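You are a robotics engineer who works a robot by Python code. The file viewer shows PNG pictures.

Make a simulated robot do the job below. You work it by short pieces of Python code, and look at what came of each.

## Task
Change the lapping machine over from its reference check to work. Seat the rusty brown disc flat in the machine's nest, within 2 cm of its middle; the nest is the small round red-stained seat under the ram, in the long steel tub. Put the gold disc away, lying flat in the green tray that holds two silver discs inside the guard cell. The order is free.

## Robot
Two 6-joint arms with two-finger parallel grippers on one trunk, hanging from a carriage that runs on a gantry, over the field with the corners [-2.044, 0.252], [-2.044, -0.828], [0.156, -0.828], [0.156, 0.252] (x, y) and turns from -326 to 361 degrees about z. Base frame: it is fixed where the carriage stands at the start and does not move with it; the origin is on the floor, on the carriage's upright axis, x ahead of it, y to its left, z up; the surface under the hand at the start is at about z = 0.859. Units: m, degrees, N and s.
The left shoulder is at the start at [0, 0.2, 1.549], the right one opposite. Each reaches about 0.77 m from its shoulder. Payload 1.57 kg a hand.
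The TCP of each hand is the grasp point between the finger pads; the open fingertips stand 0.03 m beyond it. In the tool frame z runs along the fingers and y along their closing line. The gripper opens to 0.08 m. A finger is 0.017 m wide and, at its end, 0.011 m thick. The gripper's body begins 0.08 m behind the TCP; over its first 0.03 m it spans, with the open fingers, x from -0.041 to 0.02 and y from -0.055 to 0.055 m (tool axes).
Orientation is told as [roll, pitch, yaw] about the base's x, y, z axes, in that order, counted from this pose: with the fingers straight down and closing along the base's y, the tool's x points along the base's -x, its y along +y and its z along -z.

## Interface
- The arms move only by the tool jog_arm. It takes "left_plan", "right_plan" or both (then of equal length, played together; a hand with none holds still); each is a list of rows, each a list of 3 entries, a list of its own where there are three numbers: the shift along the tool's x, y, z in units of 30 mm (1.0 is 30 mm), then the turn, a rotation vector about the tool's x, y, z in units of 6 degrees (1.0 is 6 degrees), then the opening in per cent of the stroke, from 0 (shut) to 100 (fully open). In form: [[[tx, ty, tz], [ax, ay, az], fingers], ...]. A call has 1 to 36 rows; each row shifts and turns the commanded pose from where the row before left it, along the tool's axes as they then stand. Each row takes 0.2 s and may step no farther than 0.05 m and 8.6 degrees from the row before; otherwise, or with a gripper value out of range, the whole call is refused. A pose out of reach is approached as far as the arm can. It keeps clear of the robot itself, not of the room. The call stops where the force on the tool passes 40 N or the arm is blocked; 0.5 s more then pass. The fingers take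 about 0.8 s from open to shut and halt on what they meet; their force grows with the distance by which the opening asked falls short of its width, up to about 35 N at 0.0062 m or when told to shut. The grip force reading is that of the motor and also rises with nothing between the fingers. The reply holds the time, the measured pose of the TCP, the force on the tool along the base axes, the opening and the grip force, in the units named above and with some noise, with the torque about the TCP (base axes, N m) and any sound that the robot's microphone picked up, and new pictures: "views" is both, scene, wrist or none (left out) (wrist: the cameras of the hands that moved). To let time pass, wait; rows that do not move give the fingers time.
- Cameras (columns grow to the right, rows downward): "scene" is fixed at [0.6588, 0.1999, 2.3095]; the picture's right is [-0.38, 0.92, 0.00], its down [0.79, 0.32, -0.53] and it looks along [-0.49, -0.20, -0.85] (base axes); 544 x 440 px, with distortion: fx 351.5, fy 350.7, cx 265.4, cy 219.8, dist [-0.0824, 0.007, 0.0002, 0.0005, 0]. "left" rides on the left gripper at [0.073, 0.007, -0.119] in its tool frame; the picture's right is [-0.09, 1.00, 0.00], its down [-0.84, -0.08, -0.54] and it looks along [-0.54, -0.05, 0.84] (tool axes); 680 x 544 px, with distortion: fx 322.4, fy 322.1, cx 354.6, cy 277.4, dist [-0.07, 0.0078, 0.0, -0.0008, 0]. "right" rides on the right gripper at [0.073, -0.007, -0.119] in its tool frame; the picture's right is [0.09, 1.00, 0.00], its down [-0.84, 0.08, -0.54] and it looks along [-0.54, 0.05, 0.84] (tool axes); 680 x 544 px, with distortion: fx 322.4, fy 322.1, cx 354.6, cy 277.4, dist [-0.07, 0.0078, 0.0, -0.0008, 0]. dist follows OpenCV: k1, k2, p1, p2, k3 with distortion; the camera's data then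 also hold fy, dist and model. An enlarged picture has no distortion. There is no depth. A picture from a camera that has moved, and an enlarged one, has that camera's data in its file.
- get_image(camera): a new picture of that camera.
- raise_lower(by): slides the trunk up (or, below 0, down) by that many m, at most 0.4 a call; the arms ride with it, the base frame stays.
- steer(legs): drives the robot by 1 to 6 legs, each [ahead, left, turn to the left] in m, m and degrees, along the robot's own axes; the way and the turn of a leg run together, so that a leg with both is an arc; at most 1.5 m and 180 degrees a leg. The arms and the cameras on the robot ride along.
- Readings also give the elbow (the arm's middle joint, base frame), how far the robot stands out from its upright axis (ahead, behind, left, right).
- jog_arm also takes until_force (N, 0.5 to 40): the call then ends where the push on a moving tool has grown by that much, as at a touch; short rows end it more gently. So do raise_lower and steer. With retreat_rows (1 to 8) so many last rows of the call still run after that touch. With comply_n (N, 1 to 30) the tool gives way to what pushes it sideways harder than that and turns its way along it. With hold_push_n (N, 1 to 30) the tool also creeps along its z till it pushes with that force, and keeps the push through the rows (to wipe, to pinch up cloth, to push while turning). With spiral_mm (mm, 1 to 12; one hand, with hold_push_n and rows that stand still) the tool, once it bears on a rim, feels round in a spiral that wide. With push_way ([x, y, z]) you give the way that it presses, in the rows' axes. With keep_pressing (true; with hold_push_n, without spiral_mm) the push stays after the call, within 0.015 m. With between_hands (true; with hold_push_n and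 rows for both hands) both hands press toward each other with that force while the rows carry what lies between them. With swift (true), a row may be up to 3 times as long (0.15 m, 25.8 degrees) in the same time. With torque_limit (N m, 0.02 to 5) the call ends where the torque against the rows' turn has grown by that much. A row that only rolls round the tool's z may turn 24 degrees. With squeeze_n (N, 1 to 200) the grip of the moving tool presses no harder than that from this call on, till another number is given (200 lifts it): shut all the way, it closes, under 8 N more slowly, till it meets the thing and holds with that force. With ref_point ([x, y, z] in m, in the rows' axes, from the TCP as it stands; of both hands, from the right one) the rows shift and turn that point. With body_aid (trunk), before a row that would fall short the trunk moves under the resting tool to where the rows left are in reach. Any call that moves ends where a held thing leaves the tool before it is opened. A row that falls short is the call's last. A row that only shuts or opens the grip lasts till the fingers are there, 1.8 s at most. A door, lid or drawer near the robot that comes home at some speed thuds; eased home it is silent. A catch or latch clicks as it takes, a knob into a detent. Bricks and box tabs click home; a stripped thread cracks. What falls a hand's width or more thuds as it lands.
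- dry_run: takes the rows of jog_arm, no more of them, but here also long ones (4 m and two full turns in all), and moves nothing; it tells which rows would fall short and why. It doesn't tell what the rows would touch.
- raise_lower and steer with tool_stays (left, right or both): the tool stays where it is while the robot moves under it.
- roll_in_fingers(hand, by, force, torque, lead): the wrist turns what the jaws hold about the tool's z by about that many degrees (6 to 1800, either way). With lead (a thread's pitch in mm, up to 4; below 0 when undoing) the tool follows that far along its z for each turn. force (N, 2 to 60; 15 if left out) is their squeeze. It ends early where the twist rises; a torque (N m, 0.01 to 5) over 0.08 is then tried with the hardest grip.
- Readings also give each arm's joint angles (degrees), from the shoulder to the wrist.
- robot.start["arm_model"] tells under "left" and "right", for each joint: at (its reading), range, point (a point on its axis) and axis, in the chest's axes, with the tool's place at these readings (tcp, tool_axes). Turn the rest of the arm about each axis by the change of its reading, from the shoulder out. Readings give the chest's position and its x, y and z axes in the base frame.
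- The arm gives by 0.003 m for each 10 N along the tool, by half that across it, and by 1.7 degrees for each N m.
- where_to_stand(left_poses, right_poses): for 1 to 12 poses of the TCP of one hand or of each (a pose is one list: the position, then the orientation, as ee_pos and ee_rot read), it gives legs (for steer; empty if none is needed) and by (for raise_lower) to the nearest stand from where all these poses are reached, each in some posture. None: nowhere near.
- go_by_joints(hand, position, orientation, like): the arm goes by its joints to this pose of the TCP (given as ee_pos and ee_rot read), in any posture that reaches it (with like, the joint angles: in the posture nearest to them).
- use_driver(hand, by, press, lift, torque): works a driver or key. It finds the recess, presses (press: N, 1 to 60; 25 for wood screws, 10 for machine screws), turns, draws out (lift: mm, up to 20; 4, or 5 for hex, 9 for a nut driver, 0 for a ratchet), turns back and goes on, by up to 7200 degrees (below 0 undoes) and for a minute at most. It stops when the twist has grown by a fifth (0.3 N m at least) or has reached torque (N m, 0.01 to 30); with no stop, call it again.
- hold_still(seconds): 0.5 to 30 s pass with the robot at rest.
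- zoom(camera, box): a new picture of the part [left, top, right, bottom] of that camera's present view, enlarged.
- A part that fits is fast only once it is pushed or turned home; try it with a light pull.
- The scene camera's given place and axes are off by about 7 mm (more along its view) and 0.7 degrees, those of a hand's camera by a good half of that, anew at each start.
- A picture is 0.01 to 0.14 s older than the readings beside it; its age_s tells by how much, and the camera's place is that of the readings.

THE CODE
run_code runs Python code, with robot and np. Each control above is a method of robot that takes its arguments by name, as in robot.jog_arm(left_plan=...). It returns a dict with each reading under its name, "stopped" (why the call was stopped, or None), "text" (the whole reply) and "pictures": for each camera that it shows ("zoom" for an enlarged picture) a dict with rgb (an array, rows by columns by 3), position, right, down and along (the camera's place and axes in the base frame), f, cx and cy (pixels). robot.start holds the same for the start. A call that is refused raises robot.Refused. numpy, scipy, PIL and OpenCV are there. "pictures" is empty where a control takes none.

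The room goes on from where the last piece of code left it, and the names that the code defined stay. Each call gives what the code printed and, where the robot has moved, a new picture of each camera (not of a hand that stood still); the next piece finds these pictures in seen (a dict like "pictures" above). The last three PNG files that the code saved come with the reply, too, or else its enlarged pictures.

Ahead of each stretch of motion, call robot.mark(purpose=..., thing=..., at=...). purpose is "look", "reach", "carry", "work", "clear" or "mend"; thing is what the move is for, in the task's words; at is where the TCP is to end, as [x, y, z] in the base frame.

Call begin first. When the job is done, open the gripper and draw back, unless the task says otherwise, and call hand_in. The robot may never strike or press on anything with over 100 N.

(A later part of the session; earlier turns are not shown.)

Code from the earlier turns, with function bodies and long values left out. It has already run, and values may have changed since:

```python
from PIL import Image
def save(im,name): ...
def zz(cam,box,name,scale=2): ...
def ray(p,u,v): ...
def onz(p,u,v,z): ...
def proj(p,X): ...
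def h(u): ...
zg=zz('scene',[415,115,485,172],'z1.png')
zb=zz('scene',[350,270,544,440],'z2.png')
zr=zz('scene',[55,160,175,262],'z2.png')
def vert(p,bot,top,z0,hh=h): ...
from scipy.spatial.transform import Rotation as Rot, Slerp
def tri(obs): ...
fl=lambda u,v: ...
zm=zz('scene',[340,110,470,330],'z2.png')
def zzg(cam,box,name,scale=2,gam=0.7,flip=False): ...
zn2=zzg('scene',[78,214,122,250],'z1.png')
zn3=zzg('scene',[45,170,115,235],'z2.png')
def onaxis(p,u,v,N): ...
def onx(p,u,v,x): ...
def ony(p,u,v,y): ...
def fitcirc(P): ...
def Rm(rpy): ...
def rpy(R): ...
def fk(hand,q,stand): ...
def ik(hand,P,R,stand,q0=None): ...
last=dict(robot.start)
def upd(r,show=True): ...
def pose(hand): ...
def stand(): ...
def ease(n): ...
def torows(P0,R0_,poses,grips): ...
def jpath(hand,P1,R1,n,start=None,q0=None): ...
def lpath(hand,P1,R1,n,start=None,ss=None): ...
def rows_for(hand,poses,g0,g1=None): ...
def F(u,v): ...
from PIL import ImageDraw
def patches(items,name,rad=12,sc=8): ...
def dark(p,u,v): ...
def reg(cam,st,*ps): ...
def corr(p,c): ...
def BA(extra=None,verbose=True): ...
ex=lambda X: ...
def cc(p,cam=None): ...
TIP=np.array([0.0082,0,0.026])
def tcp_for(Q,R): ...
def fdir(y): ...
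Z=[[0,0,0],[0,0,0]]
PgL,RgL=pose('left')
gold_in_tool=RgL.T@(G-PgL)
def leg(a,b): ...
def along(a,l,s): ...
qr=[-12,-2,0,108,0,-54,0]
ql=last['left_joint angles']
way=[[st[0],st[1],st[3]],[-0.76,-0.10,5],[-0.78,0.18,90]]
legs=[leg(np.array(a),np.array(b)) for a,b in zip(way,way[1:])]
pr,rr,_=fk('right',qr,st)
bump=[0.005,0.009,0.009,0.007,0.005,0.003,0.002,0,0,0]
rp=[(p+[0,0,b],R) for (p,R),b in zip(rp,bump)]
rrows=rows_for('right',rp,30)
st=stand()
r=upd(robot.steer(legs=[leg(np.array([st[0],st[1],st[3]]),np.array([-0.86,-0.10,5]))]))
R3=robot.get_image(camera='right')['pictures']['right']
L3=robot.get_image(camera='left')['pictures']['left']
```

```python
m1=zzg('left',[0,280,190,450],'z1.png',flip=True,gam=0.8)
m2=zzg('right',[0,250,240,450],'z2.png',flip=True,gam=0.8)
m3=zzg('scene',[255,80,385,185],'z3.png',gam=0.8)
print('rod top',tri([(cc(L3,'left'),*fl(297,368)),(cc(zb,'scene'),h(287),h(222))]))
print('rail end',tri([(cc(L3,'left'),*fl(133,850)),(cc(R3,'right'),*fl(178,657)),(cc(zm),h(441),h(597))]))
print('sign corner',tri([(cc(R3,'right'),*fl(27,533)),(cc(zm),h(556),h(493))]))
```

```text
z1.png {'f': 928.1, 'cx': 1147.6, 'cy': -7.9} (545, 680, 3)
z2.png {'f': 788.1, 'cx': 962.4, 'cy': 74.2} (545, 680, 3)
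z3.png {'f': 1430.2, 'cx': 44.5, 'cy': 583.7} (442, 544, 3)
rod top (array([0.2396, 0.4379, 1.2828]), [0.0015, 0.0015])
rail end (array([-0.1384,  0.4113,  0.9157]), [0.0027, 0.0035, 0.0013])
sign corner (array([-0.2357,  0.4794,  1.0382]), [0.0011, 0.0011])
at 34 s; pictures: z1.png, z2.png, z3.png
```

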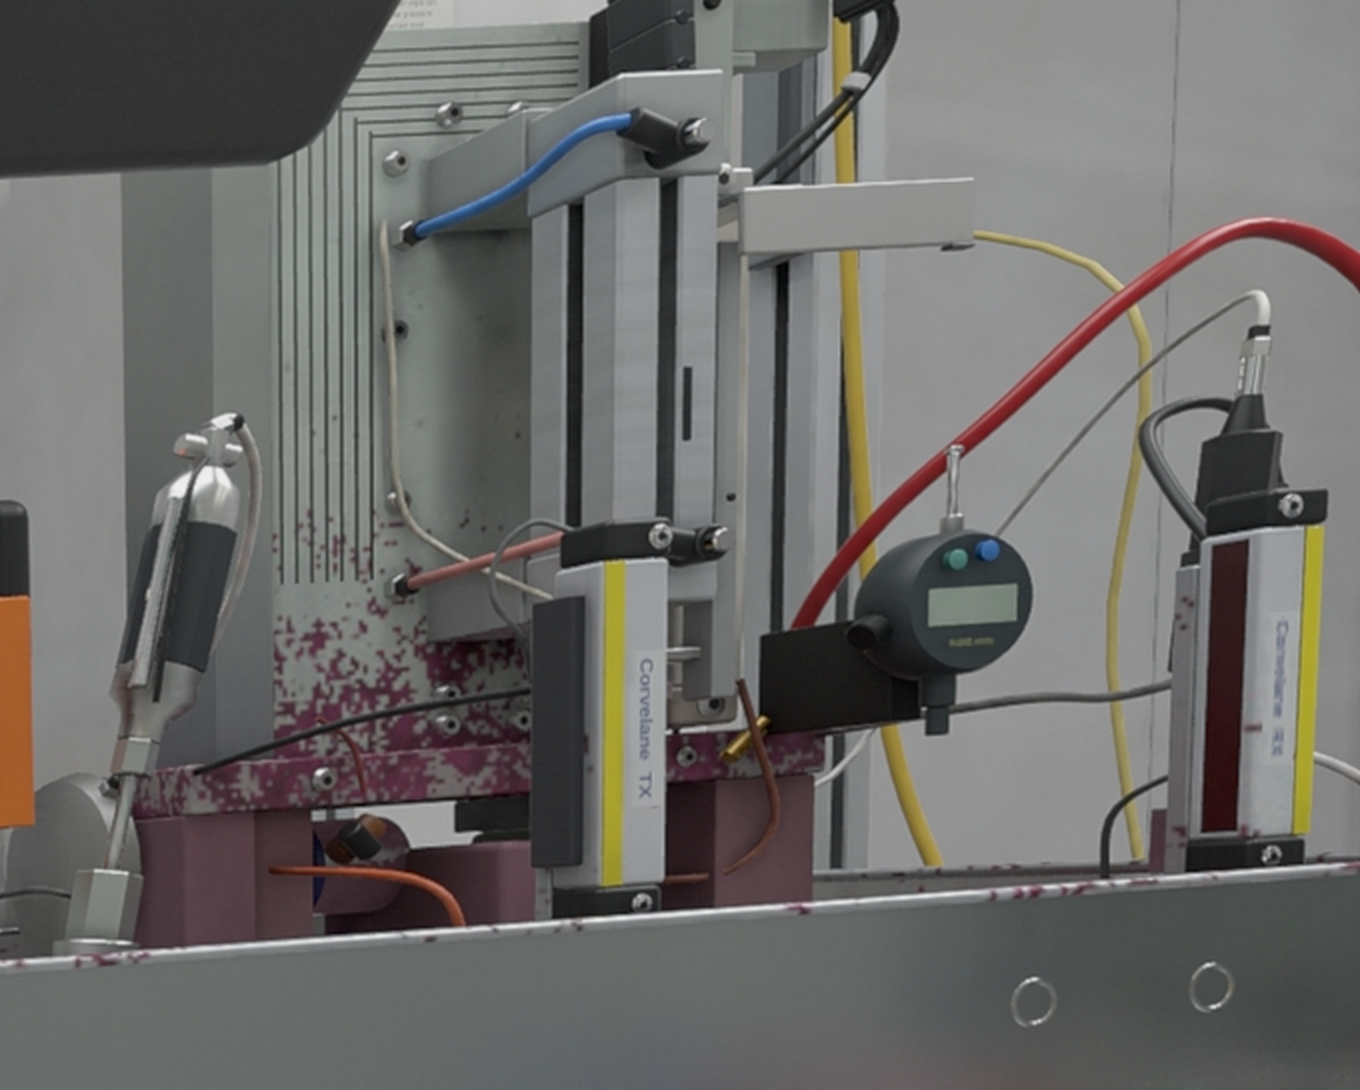

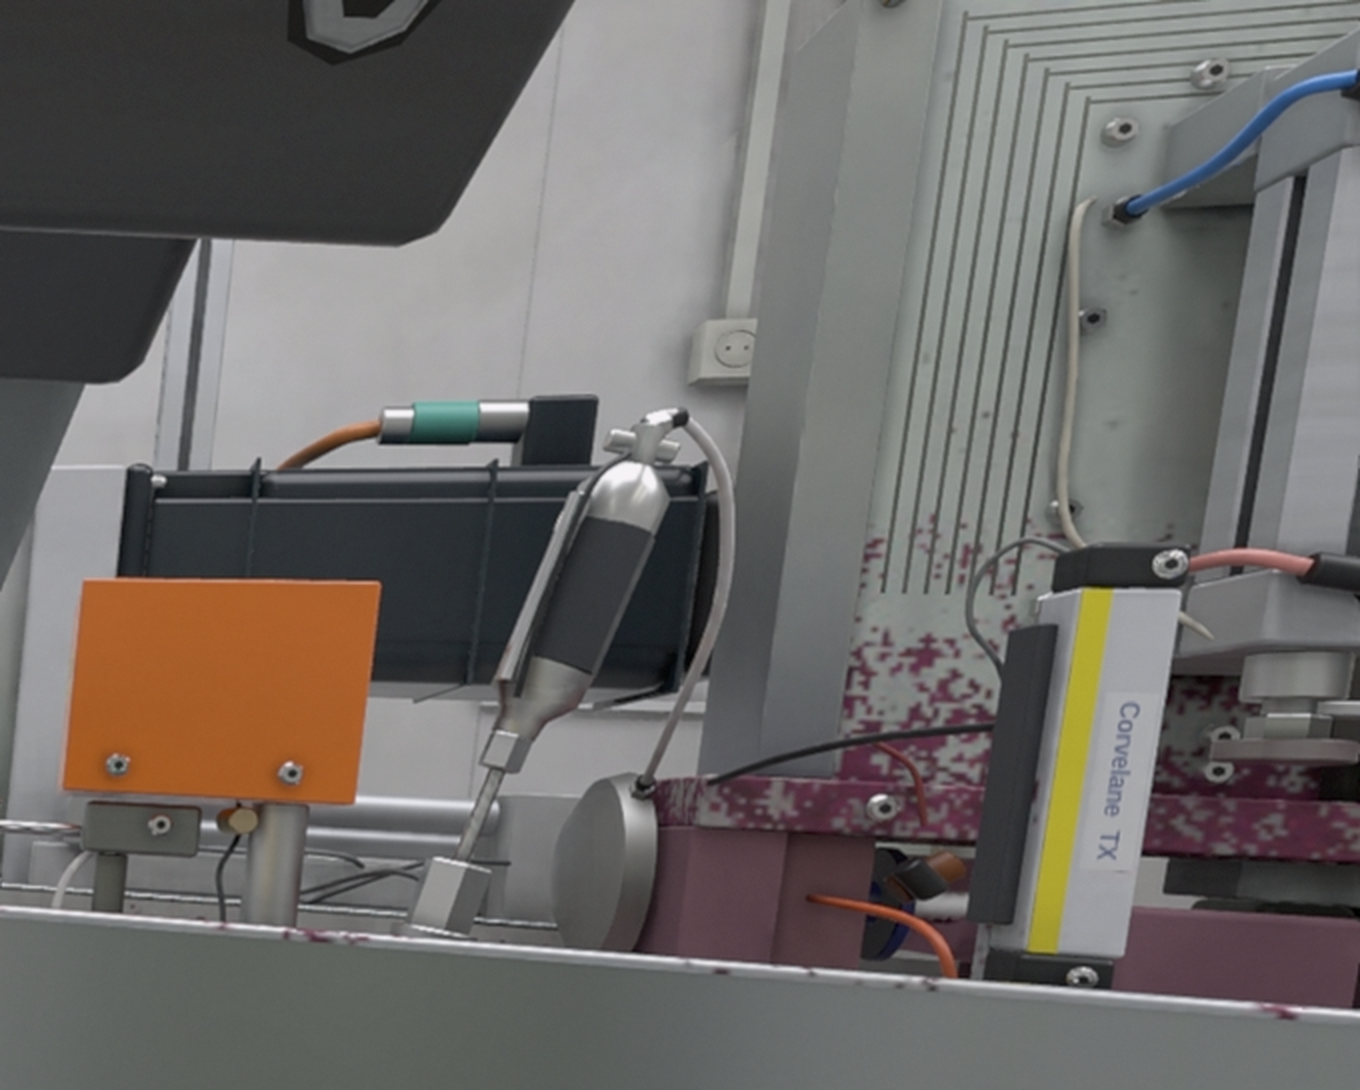

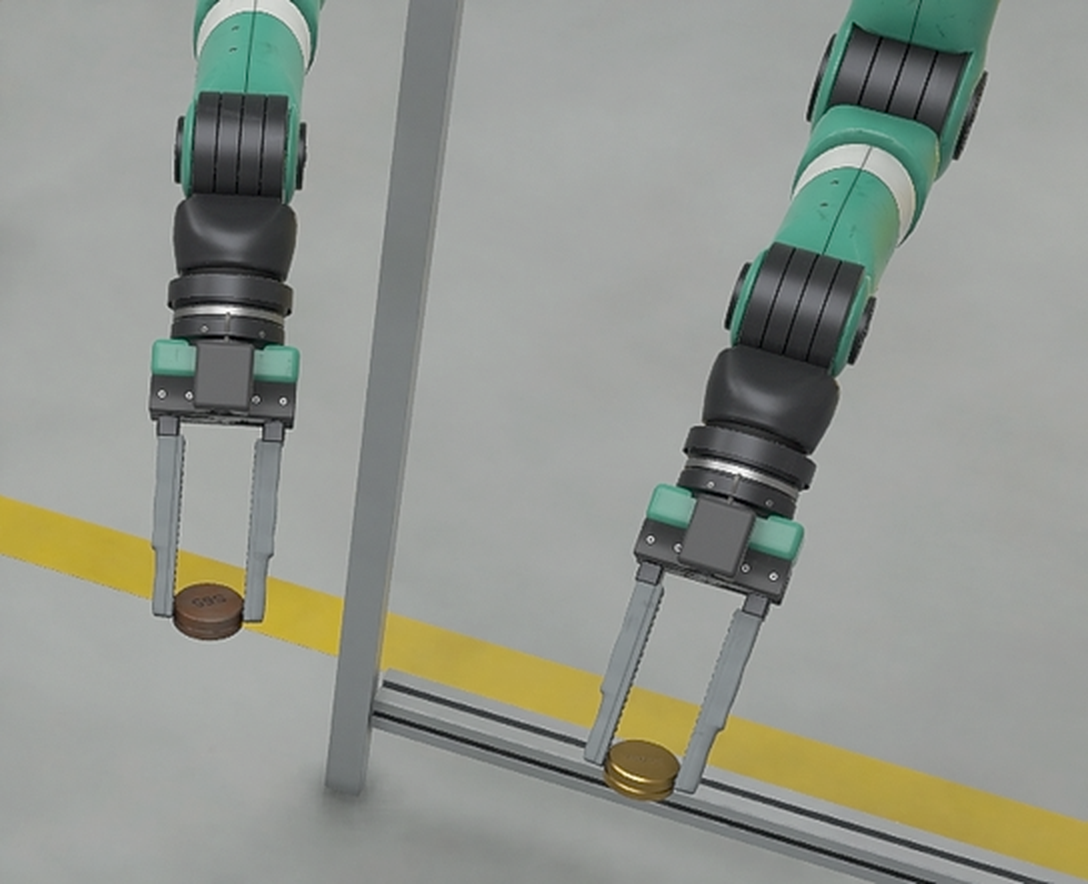

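```python
st=stand(); a=np.array([st[0],st[1],st[3]]); l=leg(a,np.array([-0.80,0.19,90]))
for s in np.linspace(0,1,9):
    b=along(a,l,s); S_=[b[0],b[1],1.52,b[2]]
    tp=[(lambda p,R,_:p+R@np.array([0,0,0.045]))(*fk(hd,q,S_)) for hd,q in (('left',ql),('right',qr))]
    print(b,*tp); assert all(t[1]<0.42 or t[0]<-0.44 for t in tp)
robot.mark(purpose='carry',thing='gold disc',at=[-1.0,0.64,0.915])
r=upd(robot.steer(legs=[l]))
R4=robot.get_image(camera='right')['pictures']['right']; L4=robot.get_image(camera='left')['pictures']['left']
Image.fromarray(R4['rgb'][::-1,::-1]).resize((1360,1088),Image.LANCZOS).save('z1.png')
Image.fromarray(L4['rgb'][::-1,::-1]).resize((1360,1088),Image.LANCZOS).save('z2.png')
m4=zzg('scene',[390,50,510,170],'z3.png',gam=0.8)
```

```text
[-0.851  -0.1048  5.5145] [-0.3594  0.0897  1.0894] [-0.3828 -0.1617  1.0826]
[-0.8212 -0.0768 16.0752] [-0.3735  0.2045  1.0894] [-0.3505 -0.0469  1.0826]
[-0.797  -0.0437 26.6359] [-0.4085  0.3148  1.0894] [-0.3397  0.0719  1.0826]
[-0.7792 -0.0068 37.1965] [-0.463   0.4169  1.0894] [-0.3509  0.1906  1.0826]
[-0.7686  0.0327 47.7572] [-0.5354  0.5072  1.0894] [-0.3837  0.3053  1.0826]
[-0.7653  0.0736 58.3179] [-0.6231  0.5827  1.0894] [-0.4369  0.4121  1.0826]
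[-0.7696  0.1143 68.8786] [-0.7231  0.6409  1.0894] [-0.5088  0.5073  1.0826]
[-0.7813  0.1536 79.4393] [-0.8321  0.6798  1.0894] [-0.597   0.5877  1.0826]
[-0.8   0.19 90.  ] [-0.9463  0.698   1.0894] [-0.6983  0.6505  1.0826]
time_s: 38.4
left_ee_pos: [-0.9578, 0.6562, 1.1145]
left_ee_rot: [-0.2, -52.1, 84.6]
left_force: [-0.3, -0.5, -1.3]
left_ft_torque: [0.01, 0.01, 0.0]
left_grip_width: 0.0392
left_finger_force: 20.7
left_joint angles: [-5.9, 5.6, 0.0, 100.5, 0.2, -54.0, -0.2]
left_elbow: [-0.9948, 0.2447, 1.2197]
right_ee_pos: [-0.6971, 0.6106, 1.1091]
right_ee_rot: [0.0, -52.1, 102.6]
right_force: [-0.3, -0.2, -2.1]
right_ft_torque: [-0.03, -0.03, 0.01]
right_grip_width: 0.0395
right_finger_force: 16.9
right_joint angles: [-11.4, -2.2, 0.0, 108.3, 0.5, -54.0, -0.7]
right_elbow: [-0.6085, 0.2069, 1.2146]
trunk travel left (down, up): [-0.518, 0.118]
robot x, y, heading: [-0.8048, 0.1869, 90.7]
stands out: [0.504, 0.094, 0.269, 0.274]
chest position: [-0.8038, 0.1837, 1.5185]
chest axes: [[-0.0111, 0.9999, -0.0001], [-0.9999, -0.0111, -0.0001], [-0.0001, 0.0001, 1.0]]
cut short: leg 1
z3.png {'f': 1185.6, 'cx': -380.3, 'cy': 612.1} (442, 544, 3)
at 38 s; pictures: scene, right, left, z1.png, z2.png, z3.png
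```

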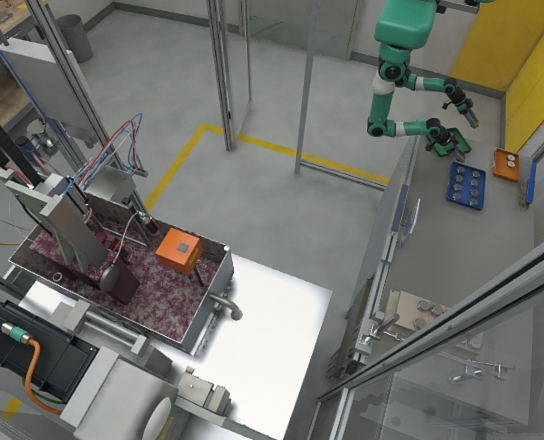

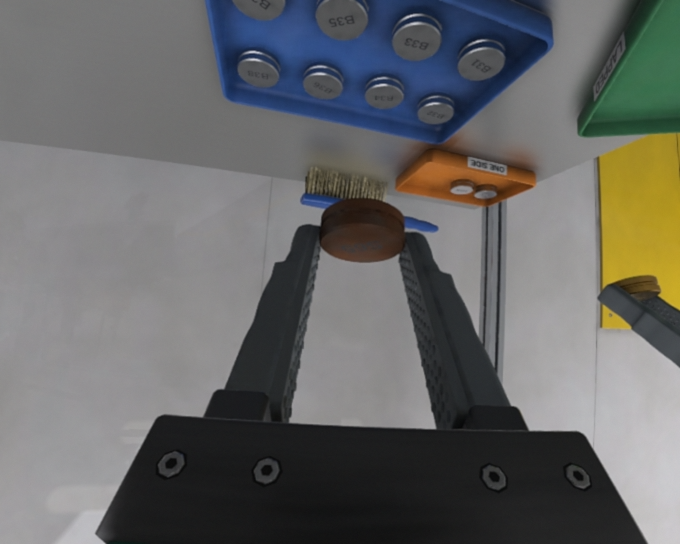

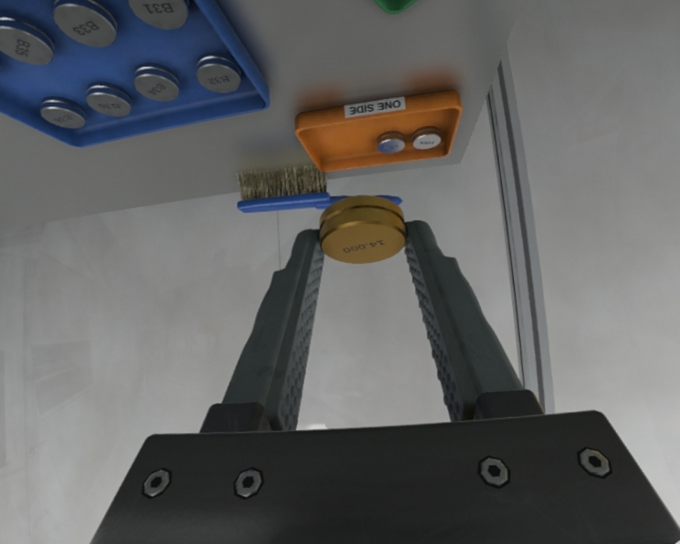

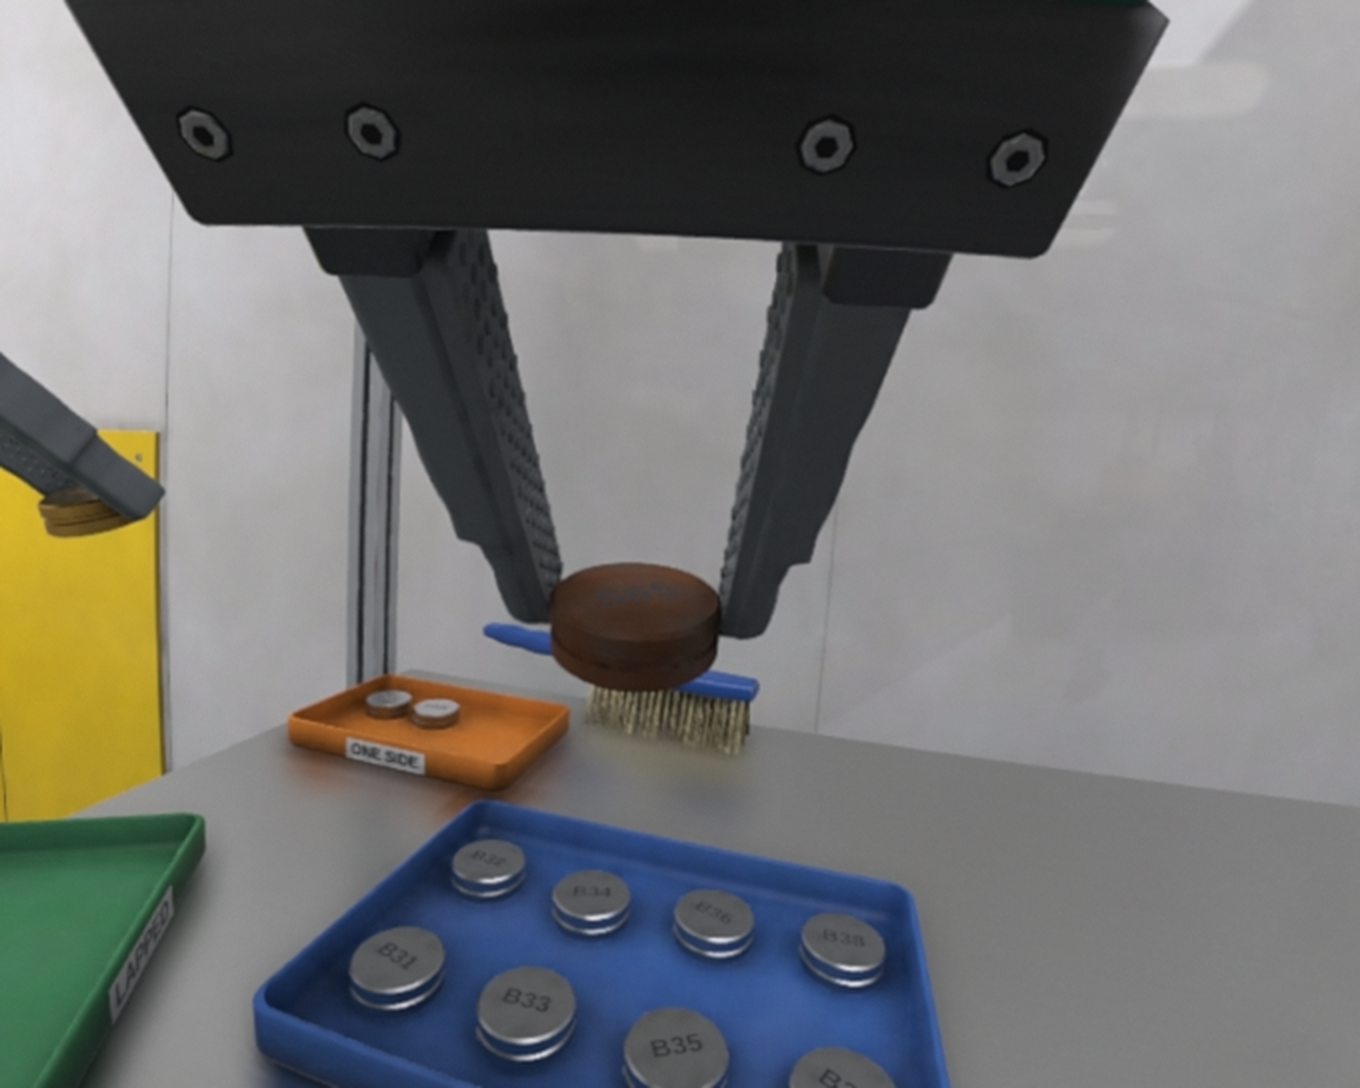

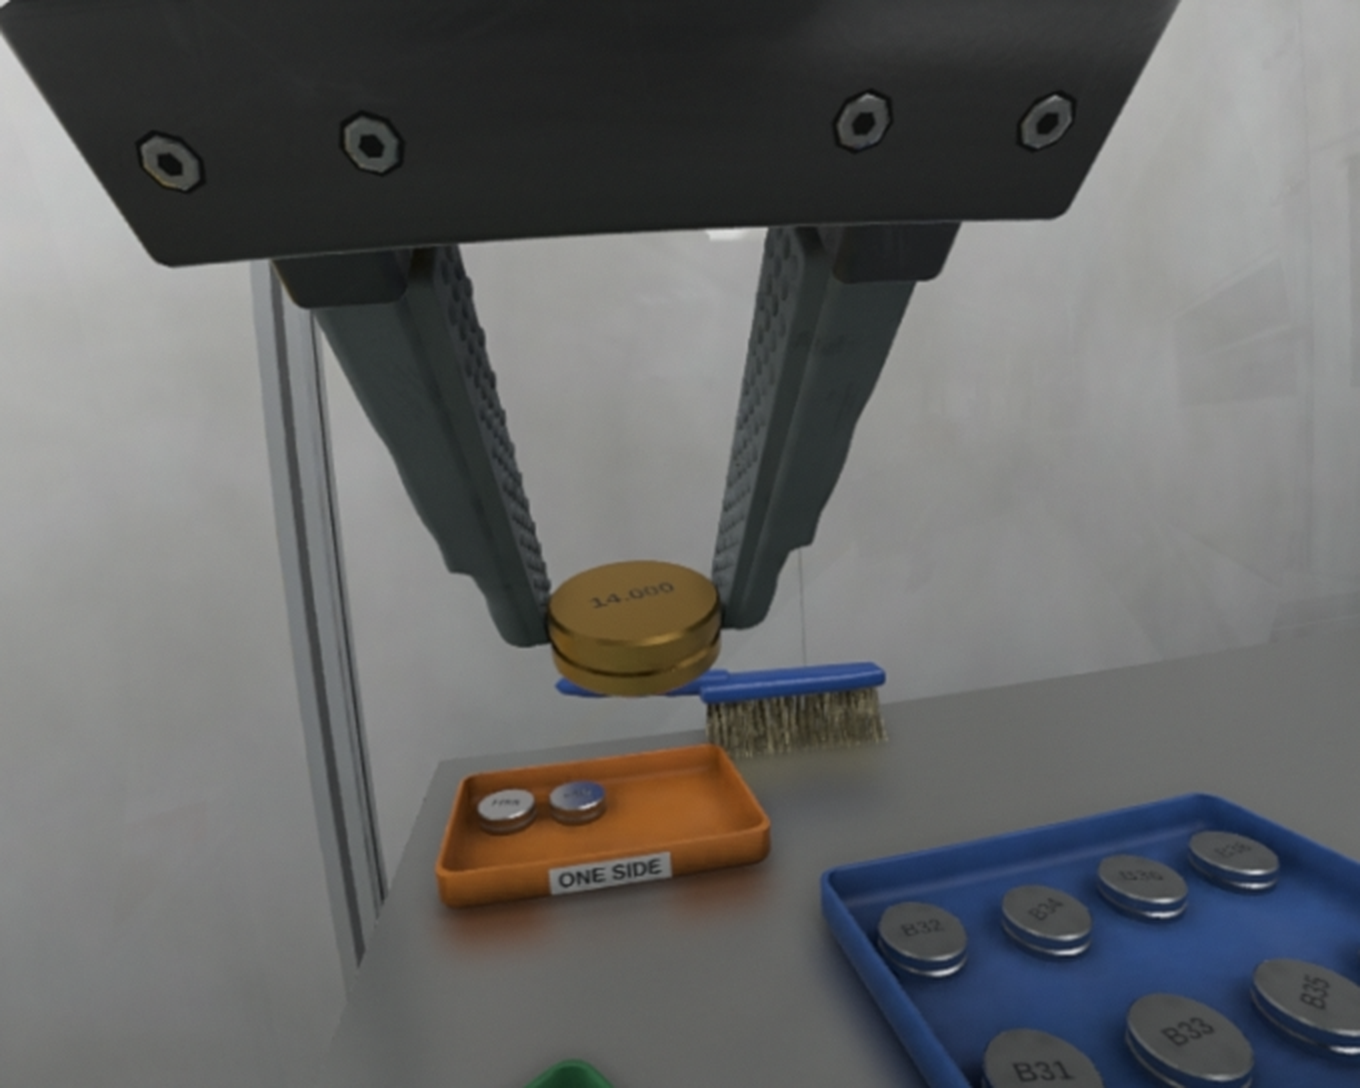

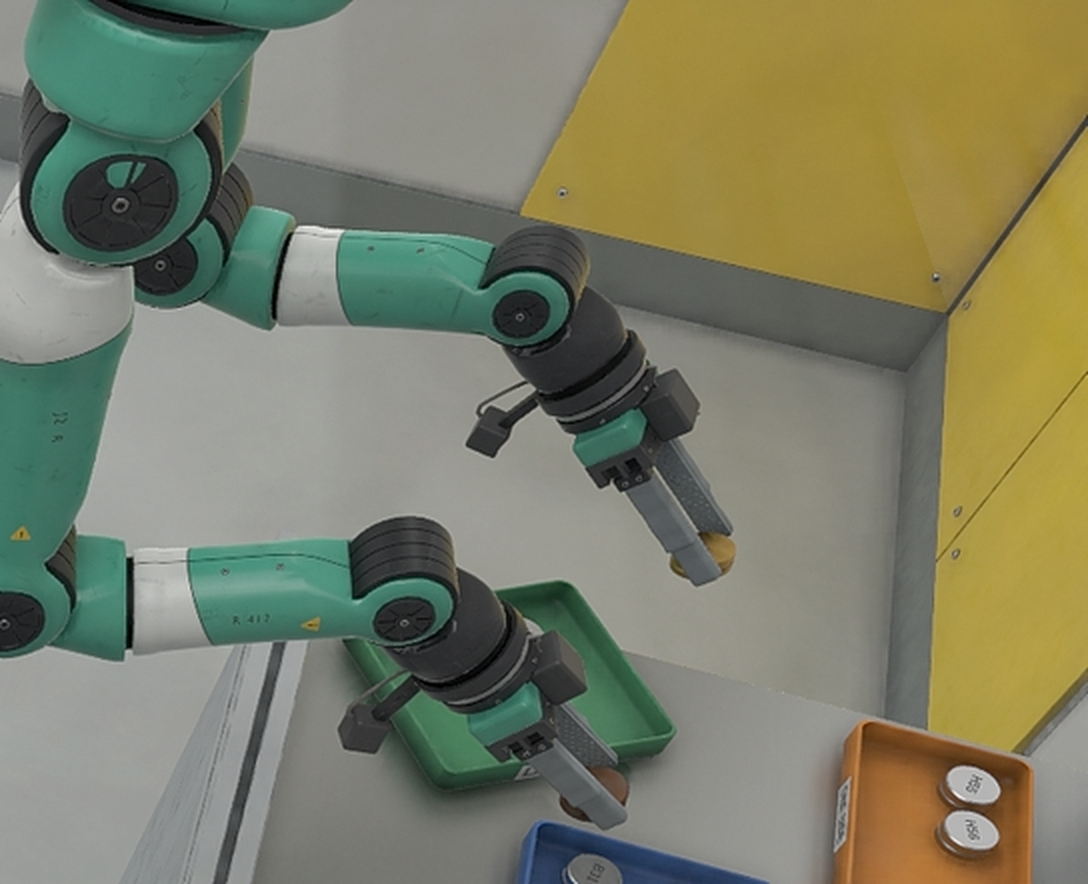

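```python
cR,cL=cc(R4,'right'),cc(L4,'left')
for nm,a,b,c in [('B32',(488,860),(922,929),(828,258)),('B34',(591,892),(1047,910),(820,293)),('B33',(526,1000),(1189,1031),(758,275)),('B38',(842,938),(1233,851),(819,369)),('gcorner',(203,815),(572,1061),(809,158))]:
    print(nm,tri([(cR,*fl(*a)),(cL,*fl(*b))]),tri([(cR,*fl(*a)),(cL,*fl(*b)),(cc(zm),h(c[0]),h(c[1]))]))
m5=zzg('scene',[420,118,474,166],'z1.png',gam=0.7)
P,R=pose('right'); cm=cc(m5,'scene')
im=Image.open('z1.png');d=ImageDraw.Draw(im)
def mk(p,X,col,d,flip=False):
    u=proj(p,X)
    if flip: u=np.array([679,544])-u
    u=(u+.5)*2-.5; d.ellipse((u[0]-4,u[1]-4,u[0]+4,u[1]+4),fill=col); return u
for t in ([0.0082,-.03,.026],[-0.0082,-.03,.026],[-0.041,-.016,-.08],[-0.041,.016,-.08]): mk(cm,P+R@np.array(t),'red',d)
mk(cm,R4['position'],'yellow',d)
for a in(-1,1):
  for b in(-1,1):
    for c in(-0.002,-0.022): mk(cm,R4['position']+a*.012*R4['right']+b*.012*R4['down']+c*R4['along'],'cyan',d)
im.save('z1.png')
```

```text
B32 (array([-0.8185,  0.7781,  0.9104]), [0.0005, 0.0005]) (array([-0.8181,  0.7759,  0.9105]), [0.0017, 0.0015, 0.0028])
B34 (array([-0.7558,  0.7714,  0.9117]), [0.0009, 0.0009]) (array([-0.7549,  0.771 ,  0.9103]), [0.0025, 0.0007, 0.0031])
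B33 (array([-0.7558,  0.6966,  0.9113]), [0.0008, 0.0008]) (array([-0.755 ,  0.6951,  0.9104]), [0.0026, 0.0013, 0.0038])
B38 (array([-0.6314,  0.7789,  0.9127]), [0.0013, 0.0013]) (array([-0.6296,  0.7797,  0.9104]), [0.0031, 0.0002, 0.0029])
gcorner (array([-0.9843,  0.741 ,  0.9148]), [0.0006, 0.0006]) (array([-0.9823,  0.7353,  0.918 ]), [0.0036, 0.0021, 0.0037])
z1.png {'f': 3042.6, 'cx': -1346.0, 'cy': 916.7} (442, 544, 3)
at 38 s; pictures: z1.png
```

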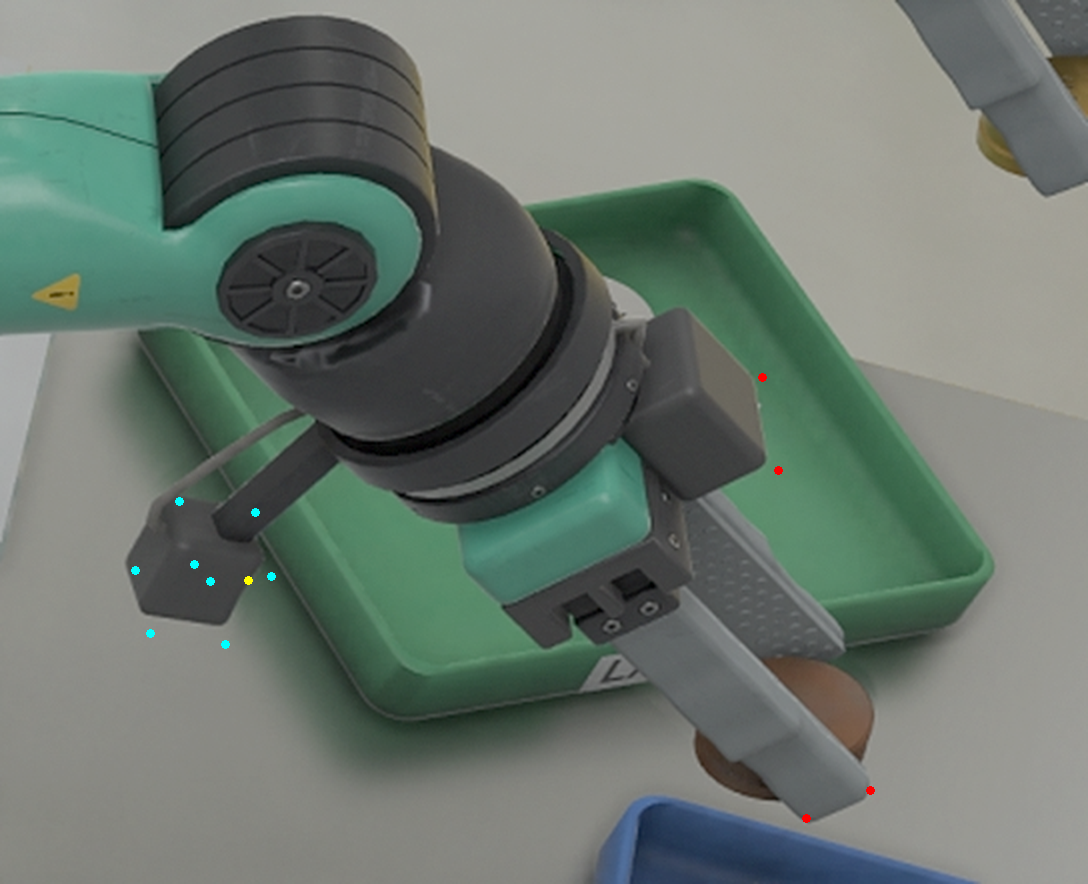

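```python
cg=cc(zg); off=np.array([0.0,0.004,0])
cor=[onz(cg,h(u),h(v),0.917)+off for u,v in [(178,280),(630,206),(868,528),(385,615)]]
ds=[onz(cg,h(u),h(v),0.911)+off for u,v in [(367,348),(535,321)]]
print(cor,ds)
ctr=np.mean(cor,0); u1=(cor[3]+cor[2]-cor[0]-cor[1]); u1/=np.linalg.norm(u1)
TG=ctr+0.022*u1; TG[2]=0.897; print(ctr,TG,[np.linalg.norm((TG-d)[:2]) for d in ds])
st=stand(); sh=fk('left',ql,st)[2][1]; yT=np.degrees(np.arctan2(TG[1]-sh[1],TG[0]-sh[0]))
RT=Rot.from_euler('z',yT-rpy(RgL)[2],degrees=True).as_matrix()@RgL
PT=TG-RT@gold_in_tool; print(yT,PT,ik('left',PT,RT,st))
lp=jpath('left',PT+[0,0,0.015],RT,11)
for p,R in lp: print(p+R@gold_in_tool,p+R@np.array([0.073,0.007,-0.119]))
lrows=rows_for('left',lp,36); d=robot.dry_run(left_plan=lrows)['text'];print(d); assert 'every row' in d
robot.mark(purpose='carry',thing='gold disc',at=PT.tolist())
r=upd(robot.jog_arm(left_plan=lrows),False); P,R=pose('left'); print(r['stopped'],P+R@gold_in_tool,last['left_ee_rot'],last['left_force'])
```

```text
[array([-1.0167,  0.4834,  0.917 ]), array([-1.1245,  0.6405,  0.917 ]), array([-0.9823,  0.7414,  0.917 ]), array([-0.8699,  0.5807,  0.917 ])] [array([-1.0142,  0.5575,  0.911 ]), array([-1.0534,  0.6155,  0.911 ])]
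[-0.9984  0.6115  0.917 ] [-0.9802  0.6239  0.897 ] [np.float64(0.07463942197001634), np.float64(0.07371144674425456)]
87.00163681358183 [-0.9803  0.6182  0.9242] (array([ -3.7,  14.1,   0. ,  52.4,  -0. , -31.6,   0.1]), 0.0)
left [ -6.    5.8   0.  100.    0.3 -53.8  -0.2] 0.0 [ -3.7  12.1   0.   59.6  -0.  -36.8   0.1] 0.0
[-0.9571  0.6697  1.0858] [-0.9785  0.5191  1.1266]
[-0.9585  0.6696  1.0736] [-0.9794  0.5198  1.1174]
[-0.9606  0.6688  1.0556] [-0.9807  0.5201  1.1036]
[-0.9633  0.6664  1.0335] [-0.9825  0.5194  1.0868]
[-0.9664  0.6621  1.0092] [-0.9845  0.5172  1.0683]
[-0.9697  0.6558  0.9847] [-0.9867  0.5134  1.0497]
[-0.9729  0.648   0.9616] [-0.9889  0.5081  1.0323]
[-0.9758  0.6395  0.9416] [-0.9909  0.5022  1.0172]
[-0.9781  0.6318  0.9259] [-0.9925  0.4966  1.0054]
[-0.9797  0.6261  0.9157] [-0.9936  0.4924  0.9978]
[-0.9802  0.6239  0.912 ] [-0.994   0.4908  0.995 ]
every row is in reach
None [-0.9808  0.6223  0.9126] [0.1, -35.1, 86.8] [0.0, -0.4, -1.4]
at 41 s; pictures: scene, left
```

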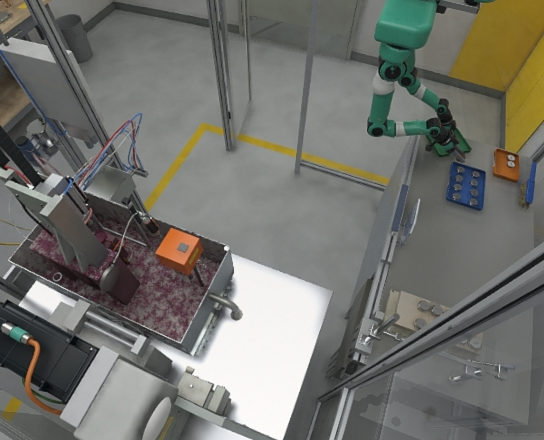

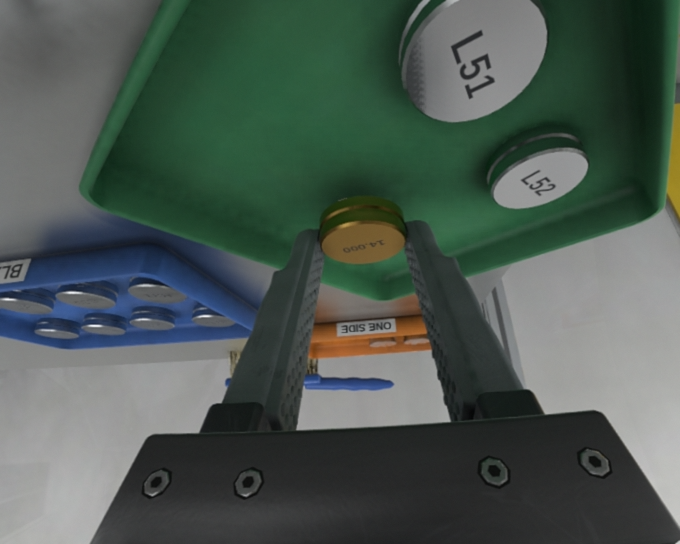

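```python
L5=seen['left']
o52=[(492,193),(500,177),(520,160),(545,150),(570,148),(585,155),(588,168),(578,184),(555,200),(525,209),(503,207)]
for z in (0.905,0.911,0.917): print(z,fitcirc([onz(cc(L5,'left'),u,v,z) for u,v in o52]))
P,R=pose('left')
r=upd(robot.jog_arm(left_plan=rows_for('left',lpath('left',P-[0,0,0.022],R,0,ss=np.cumsum([4,4,3,2,1.5,1.5,1.5,1.5,1.5,1.5])/22),36),until_force=3),False)
P,R=pose('left'); print(r['stopped'],P+R@gold_in_tool,last['left_ee_rot'],last['left_force'],last['left_grip_width'])
g7=zzg('left',[265,140,465,300],'z1.png',flip=True)
```

```text
0.905 (array([-1.0614,  0.6199]), np.float64(0.02064097757604046), np.float64(0.0005777166278745562))
0.911 (array([-1.0566,  0.6115]), np.float64(0.019231514194940076), np.float64(0.0005382674095102575))
0.917 (array([-1.0518,  0.6031]), np.float64(0.0178220508138085), np.float64(0.0004988181911458472))
stopped in row 8 (left hand): the force on the tool changed by as much as was asked; the commanded pose now lies on the row's line, as far along as the tool got [-0.982   0.623   0.8966] [0.1, -35.1, 86.8] [-0.1, 1.3, 0.4] 0.0392
z1.png {'f': 1074.0, 'cx': 303.6, 'cy': 468.5} (545, 680, 3)
at 43 s; pictures: scene, left, z1.png
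```

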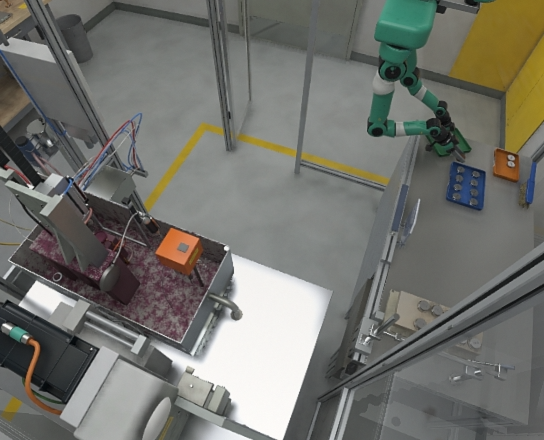

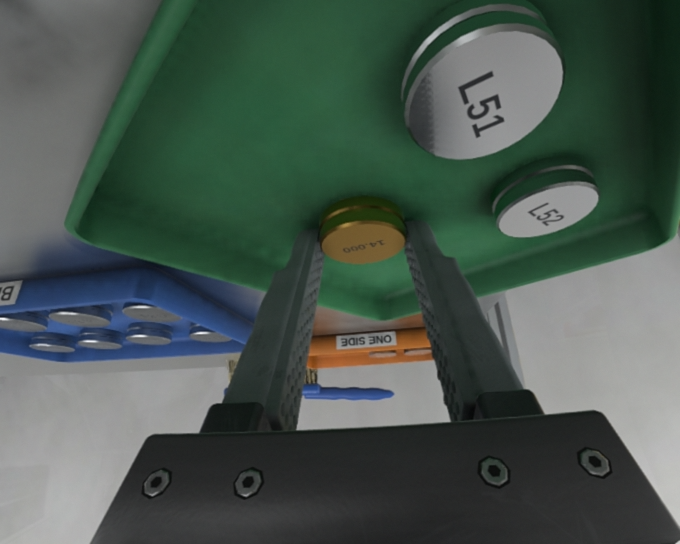

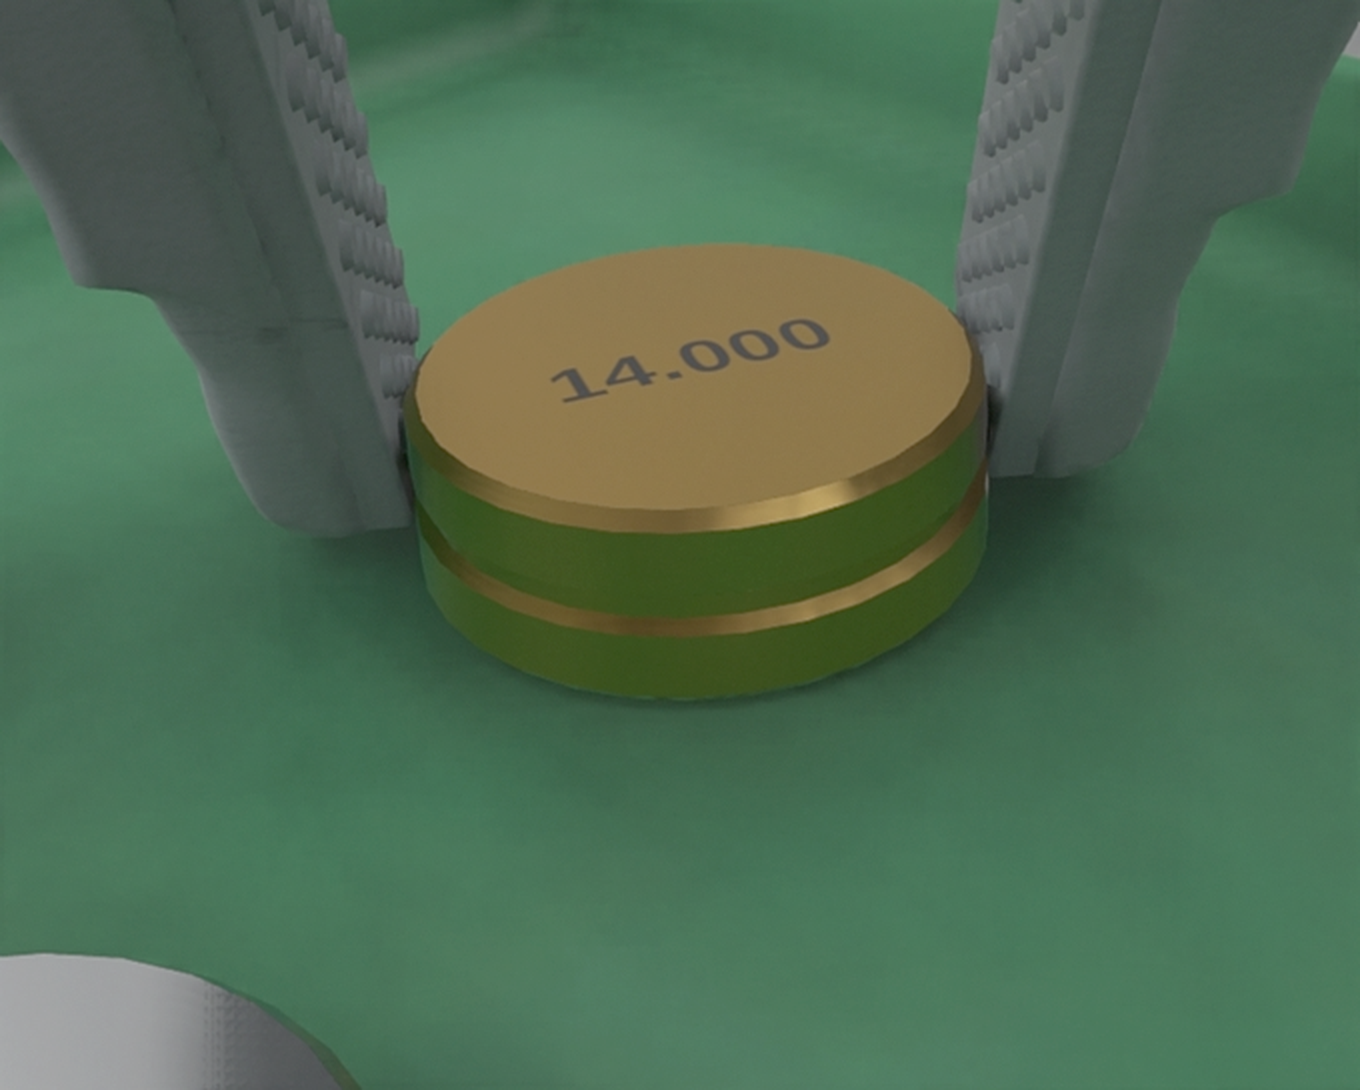

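```python
st=stand(); ql=[-3,-16,0,128,0,-54,0]; pl,rl,_=fk('left',ql,st)
lp=jpath('left',pl,rl,12); bump=[0.005,0.009,0.009,0.007,0.005,0.003,0.002,0,0,0,0,0]
lp=[(p+[0,0,b],R) for (p,R),b in zip(lp,bump)]
for p,R in lp[:5]: print(p+R@TIP)
lrows=[Z+[72]]+rows_for('left',lp,72,100); d=robot.dry_run(left_plan=lrows)['text'];print(d); assert 'every row' in d
robot.mark(purpose='clear',thing='gold disc',at=(pl+[0,0,0.115]).tolist())
r=upd(robot.jog_arm(left_plan=lrows),False); print(r['stopped']); assert not r['stopped']
r=upd(robot.raise_lower(by=0.115))
t1=zzg('scene',[415,115,485,172],'z1.png',gam=0.8)
```

```text
left [ -3.4  13.7   0.   52.8   0.3 -31.4  -0.6] 0.0 [ -3. -16.   0. 128.   0. -54.  -0.] 0.0
[-0.9817  0.6261  0.906 ]
[-0.9818  0.6275  0.9193]
[-0.982   0.6286  0.9343]
[-0.9824  0.6283  0.9527]
[-0.9829  0.6255  0.976 ]
every row is in reach
None
time_s: 48.9
left_ee_pos: [-0.9876, 0.5511, 1.2709]
left_ee_rot: [0.0, -57.8, 87.8]
left_force: [0.1, 0.2, -0.4]
left_ft_torque: [-0.01, 0.05, -0.01]
left_grip_width: 0.0782
left_finger_force: 0.0
left_joint angles: [-3.2, -16.0, 0.0, 128.0, -0.3, -54.2, 0.4]
left_elbow: [-1.0042, 0.1291, 1.3327]
right_ee_pos: [-0.6961, 0.6123, 1.2229]
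right_ee_rot: [0.0, -52.1, 102.7]
right_force: [-0.3, -0.4, -1.2]
right_ft_torque: [-0.05, 0.01, -0.02]
right_grip_width: 0.0395
right_finger_force: 17.2
right_joint angles: [-11.5, -2.3, 0.0, 108.1, 0.4, -53.8, -0.6]
right_elbow: [-0.6076, 0.2062, 1.3313]
trunk travel left (down, up): [-0.633, 0.003]
robot x, y, heading: [-0.8049, 0.187, 90.7]
stands out: [0.459, 0.111, 0.266, 0.274]
chest position: [-0.8043, 0.1847, 1.6347]
chest axes: [[-0.0113, 0.9999, -0.0001], [-0.9999, -0.0113, 0.0], [0.0, 0.0001, 1.0]]
z1.png {'f': 2491.4, 'cx': -1077.9, 'cy': 781.7} (442, 544, 3)
at 49 s; pictures: scene, right, left, z1.png
```

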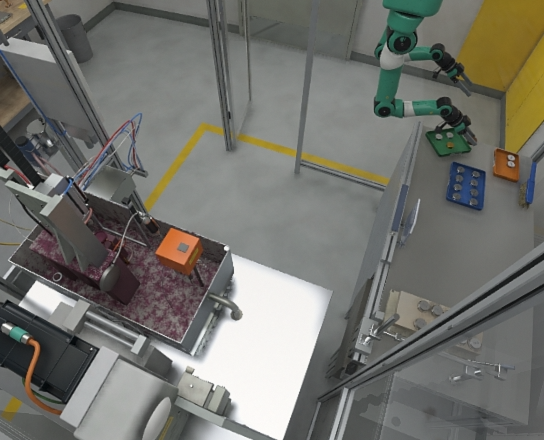

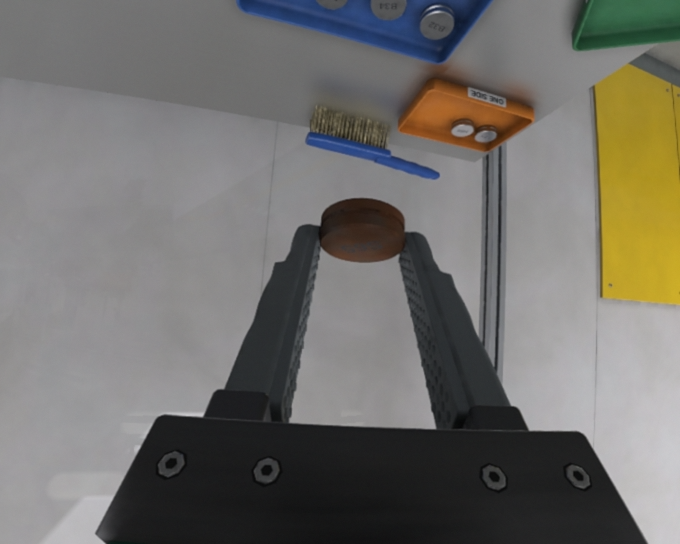

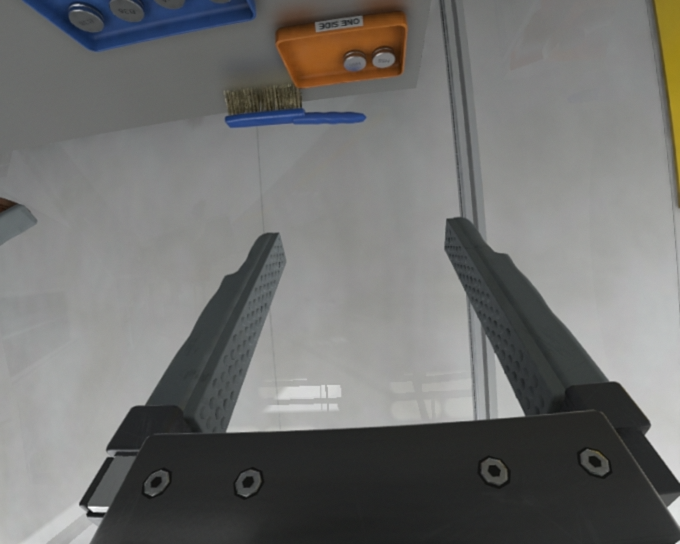

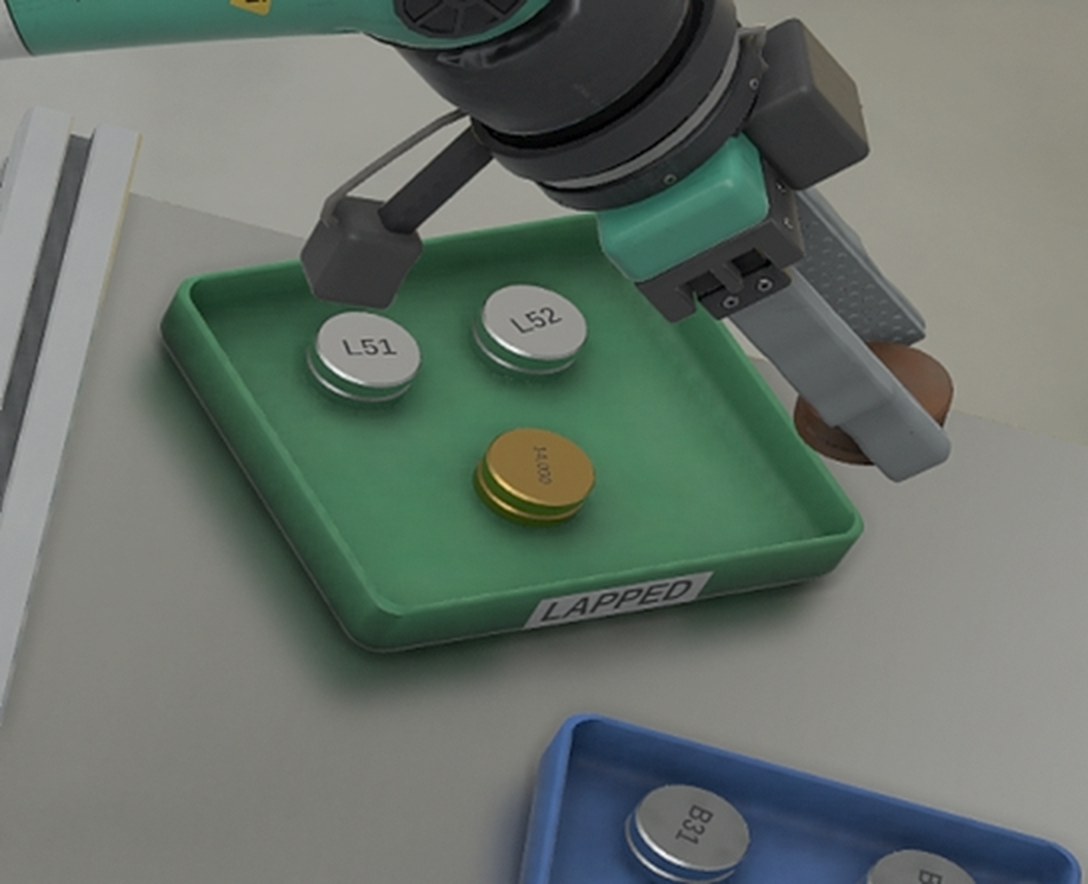

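```python
p1=zzg('scene',[55,100,175,215],'z1.png',gam=0.8)
p2=zzg('scene',[0,0,130,130],'z2.png',gam=0.8)
c1,c2=cc(m1,'left'),cc(m2,'right')
print('TX screw',tri([(c1,*F(659,537)),(c2,*F(1170,563))]))
print('TX top',tri([(c1,*F(615,525)),(c2,*F(1120,546)),(cc(zr),h(650),h(348))]))
print('orange',tri([(c1,*F(30,597)),(c2,*F(381,582)),(cc(zr),h(1043),h(588))]))
print('tool top',tri([(c1,*F(240,420)),(c2,*F(683,415)),(cc(zr),h(757),h(455))]))
print('foot',tri([(c2,*F(1285,741)),(cc(zn2),h(272),h(222))]))
print('cyl top',tri([(c1,*F(621,73)),(cc(zn3),h(312),h(97))]),tri([(c1,*F(721,70)),(cc(zn3),h(158),h(44))]))
print('cyl bottom',tri([(c2,*F(1262,637)),(cc(zn2),h(357),h(35))]))
print('fitting',tri([(c1,*F(715,540)),(cc(zn3),h(652),h(472))]),tri([(c1,*F(700,132)),(cc(zn3),h(383),h(93))]))
print('RX',tri([(c1,*F(1247,541)),(cc(zn3),h(472),h(166))]))
```

```text
z1.png {'f': 1288.7, 'cx': 841.1, 'cy': 459.3} (442, 544, 3)
z2.png {'f': 1036.9, 'cx': 904.5, 'cy': 712.1} (442, 544, 3)
TX screw (array([ 0.1333, -0.5568,  1.2392]), [0.0021, 0.0021])
TX top (array([ 0.1695, -0.5666,  1.2505]), [0.0059, 0.0054, 0.0018])
orange (array([ 0.2047, -0.3519,  1.2401]), [0.0059, 0.0041, 0.0026])
tool top (array([ 0.2239, -0.4539,  1.3098]), [0.0065, 0.0054, 0.0023])
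foot (array([ 0.2906, -0.6779,  1.196 ]), [0.0009, 0.0009])
cyl top (array([ 0.2647, -0.6629,  1.4583]), [0.004, 0.004]) (array([ 0.2649, -0.7089,  1.4576]), [0.0045, 0.0045])
cyl bottom (array([ 0.2707, -0.6562,  1.2338]), [0.0018, 0.0018])
fitting (array([ 0.245 , -0.6906,  1.2558]), [0.0023, 0.0023]) (array([ 0.2434, -0.6796,  1.4254]), [0.0027, 0.0027])
RX (array([ 0.1641, -0.8324,  1.2299]), [0.0035, 0.0035])
at 49 s; pictures: z1.png, z2.png
```

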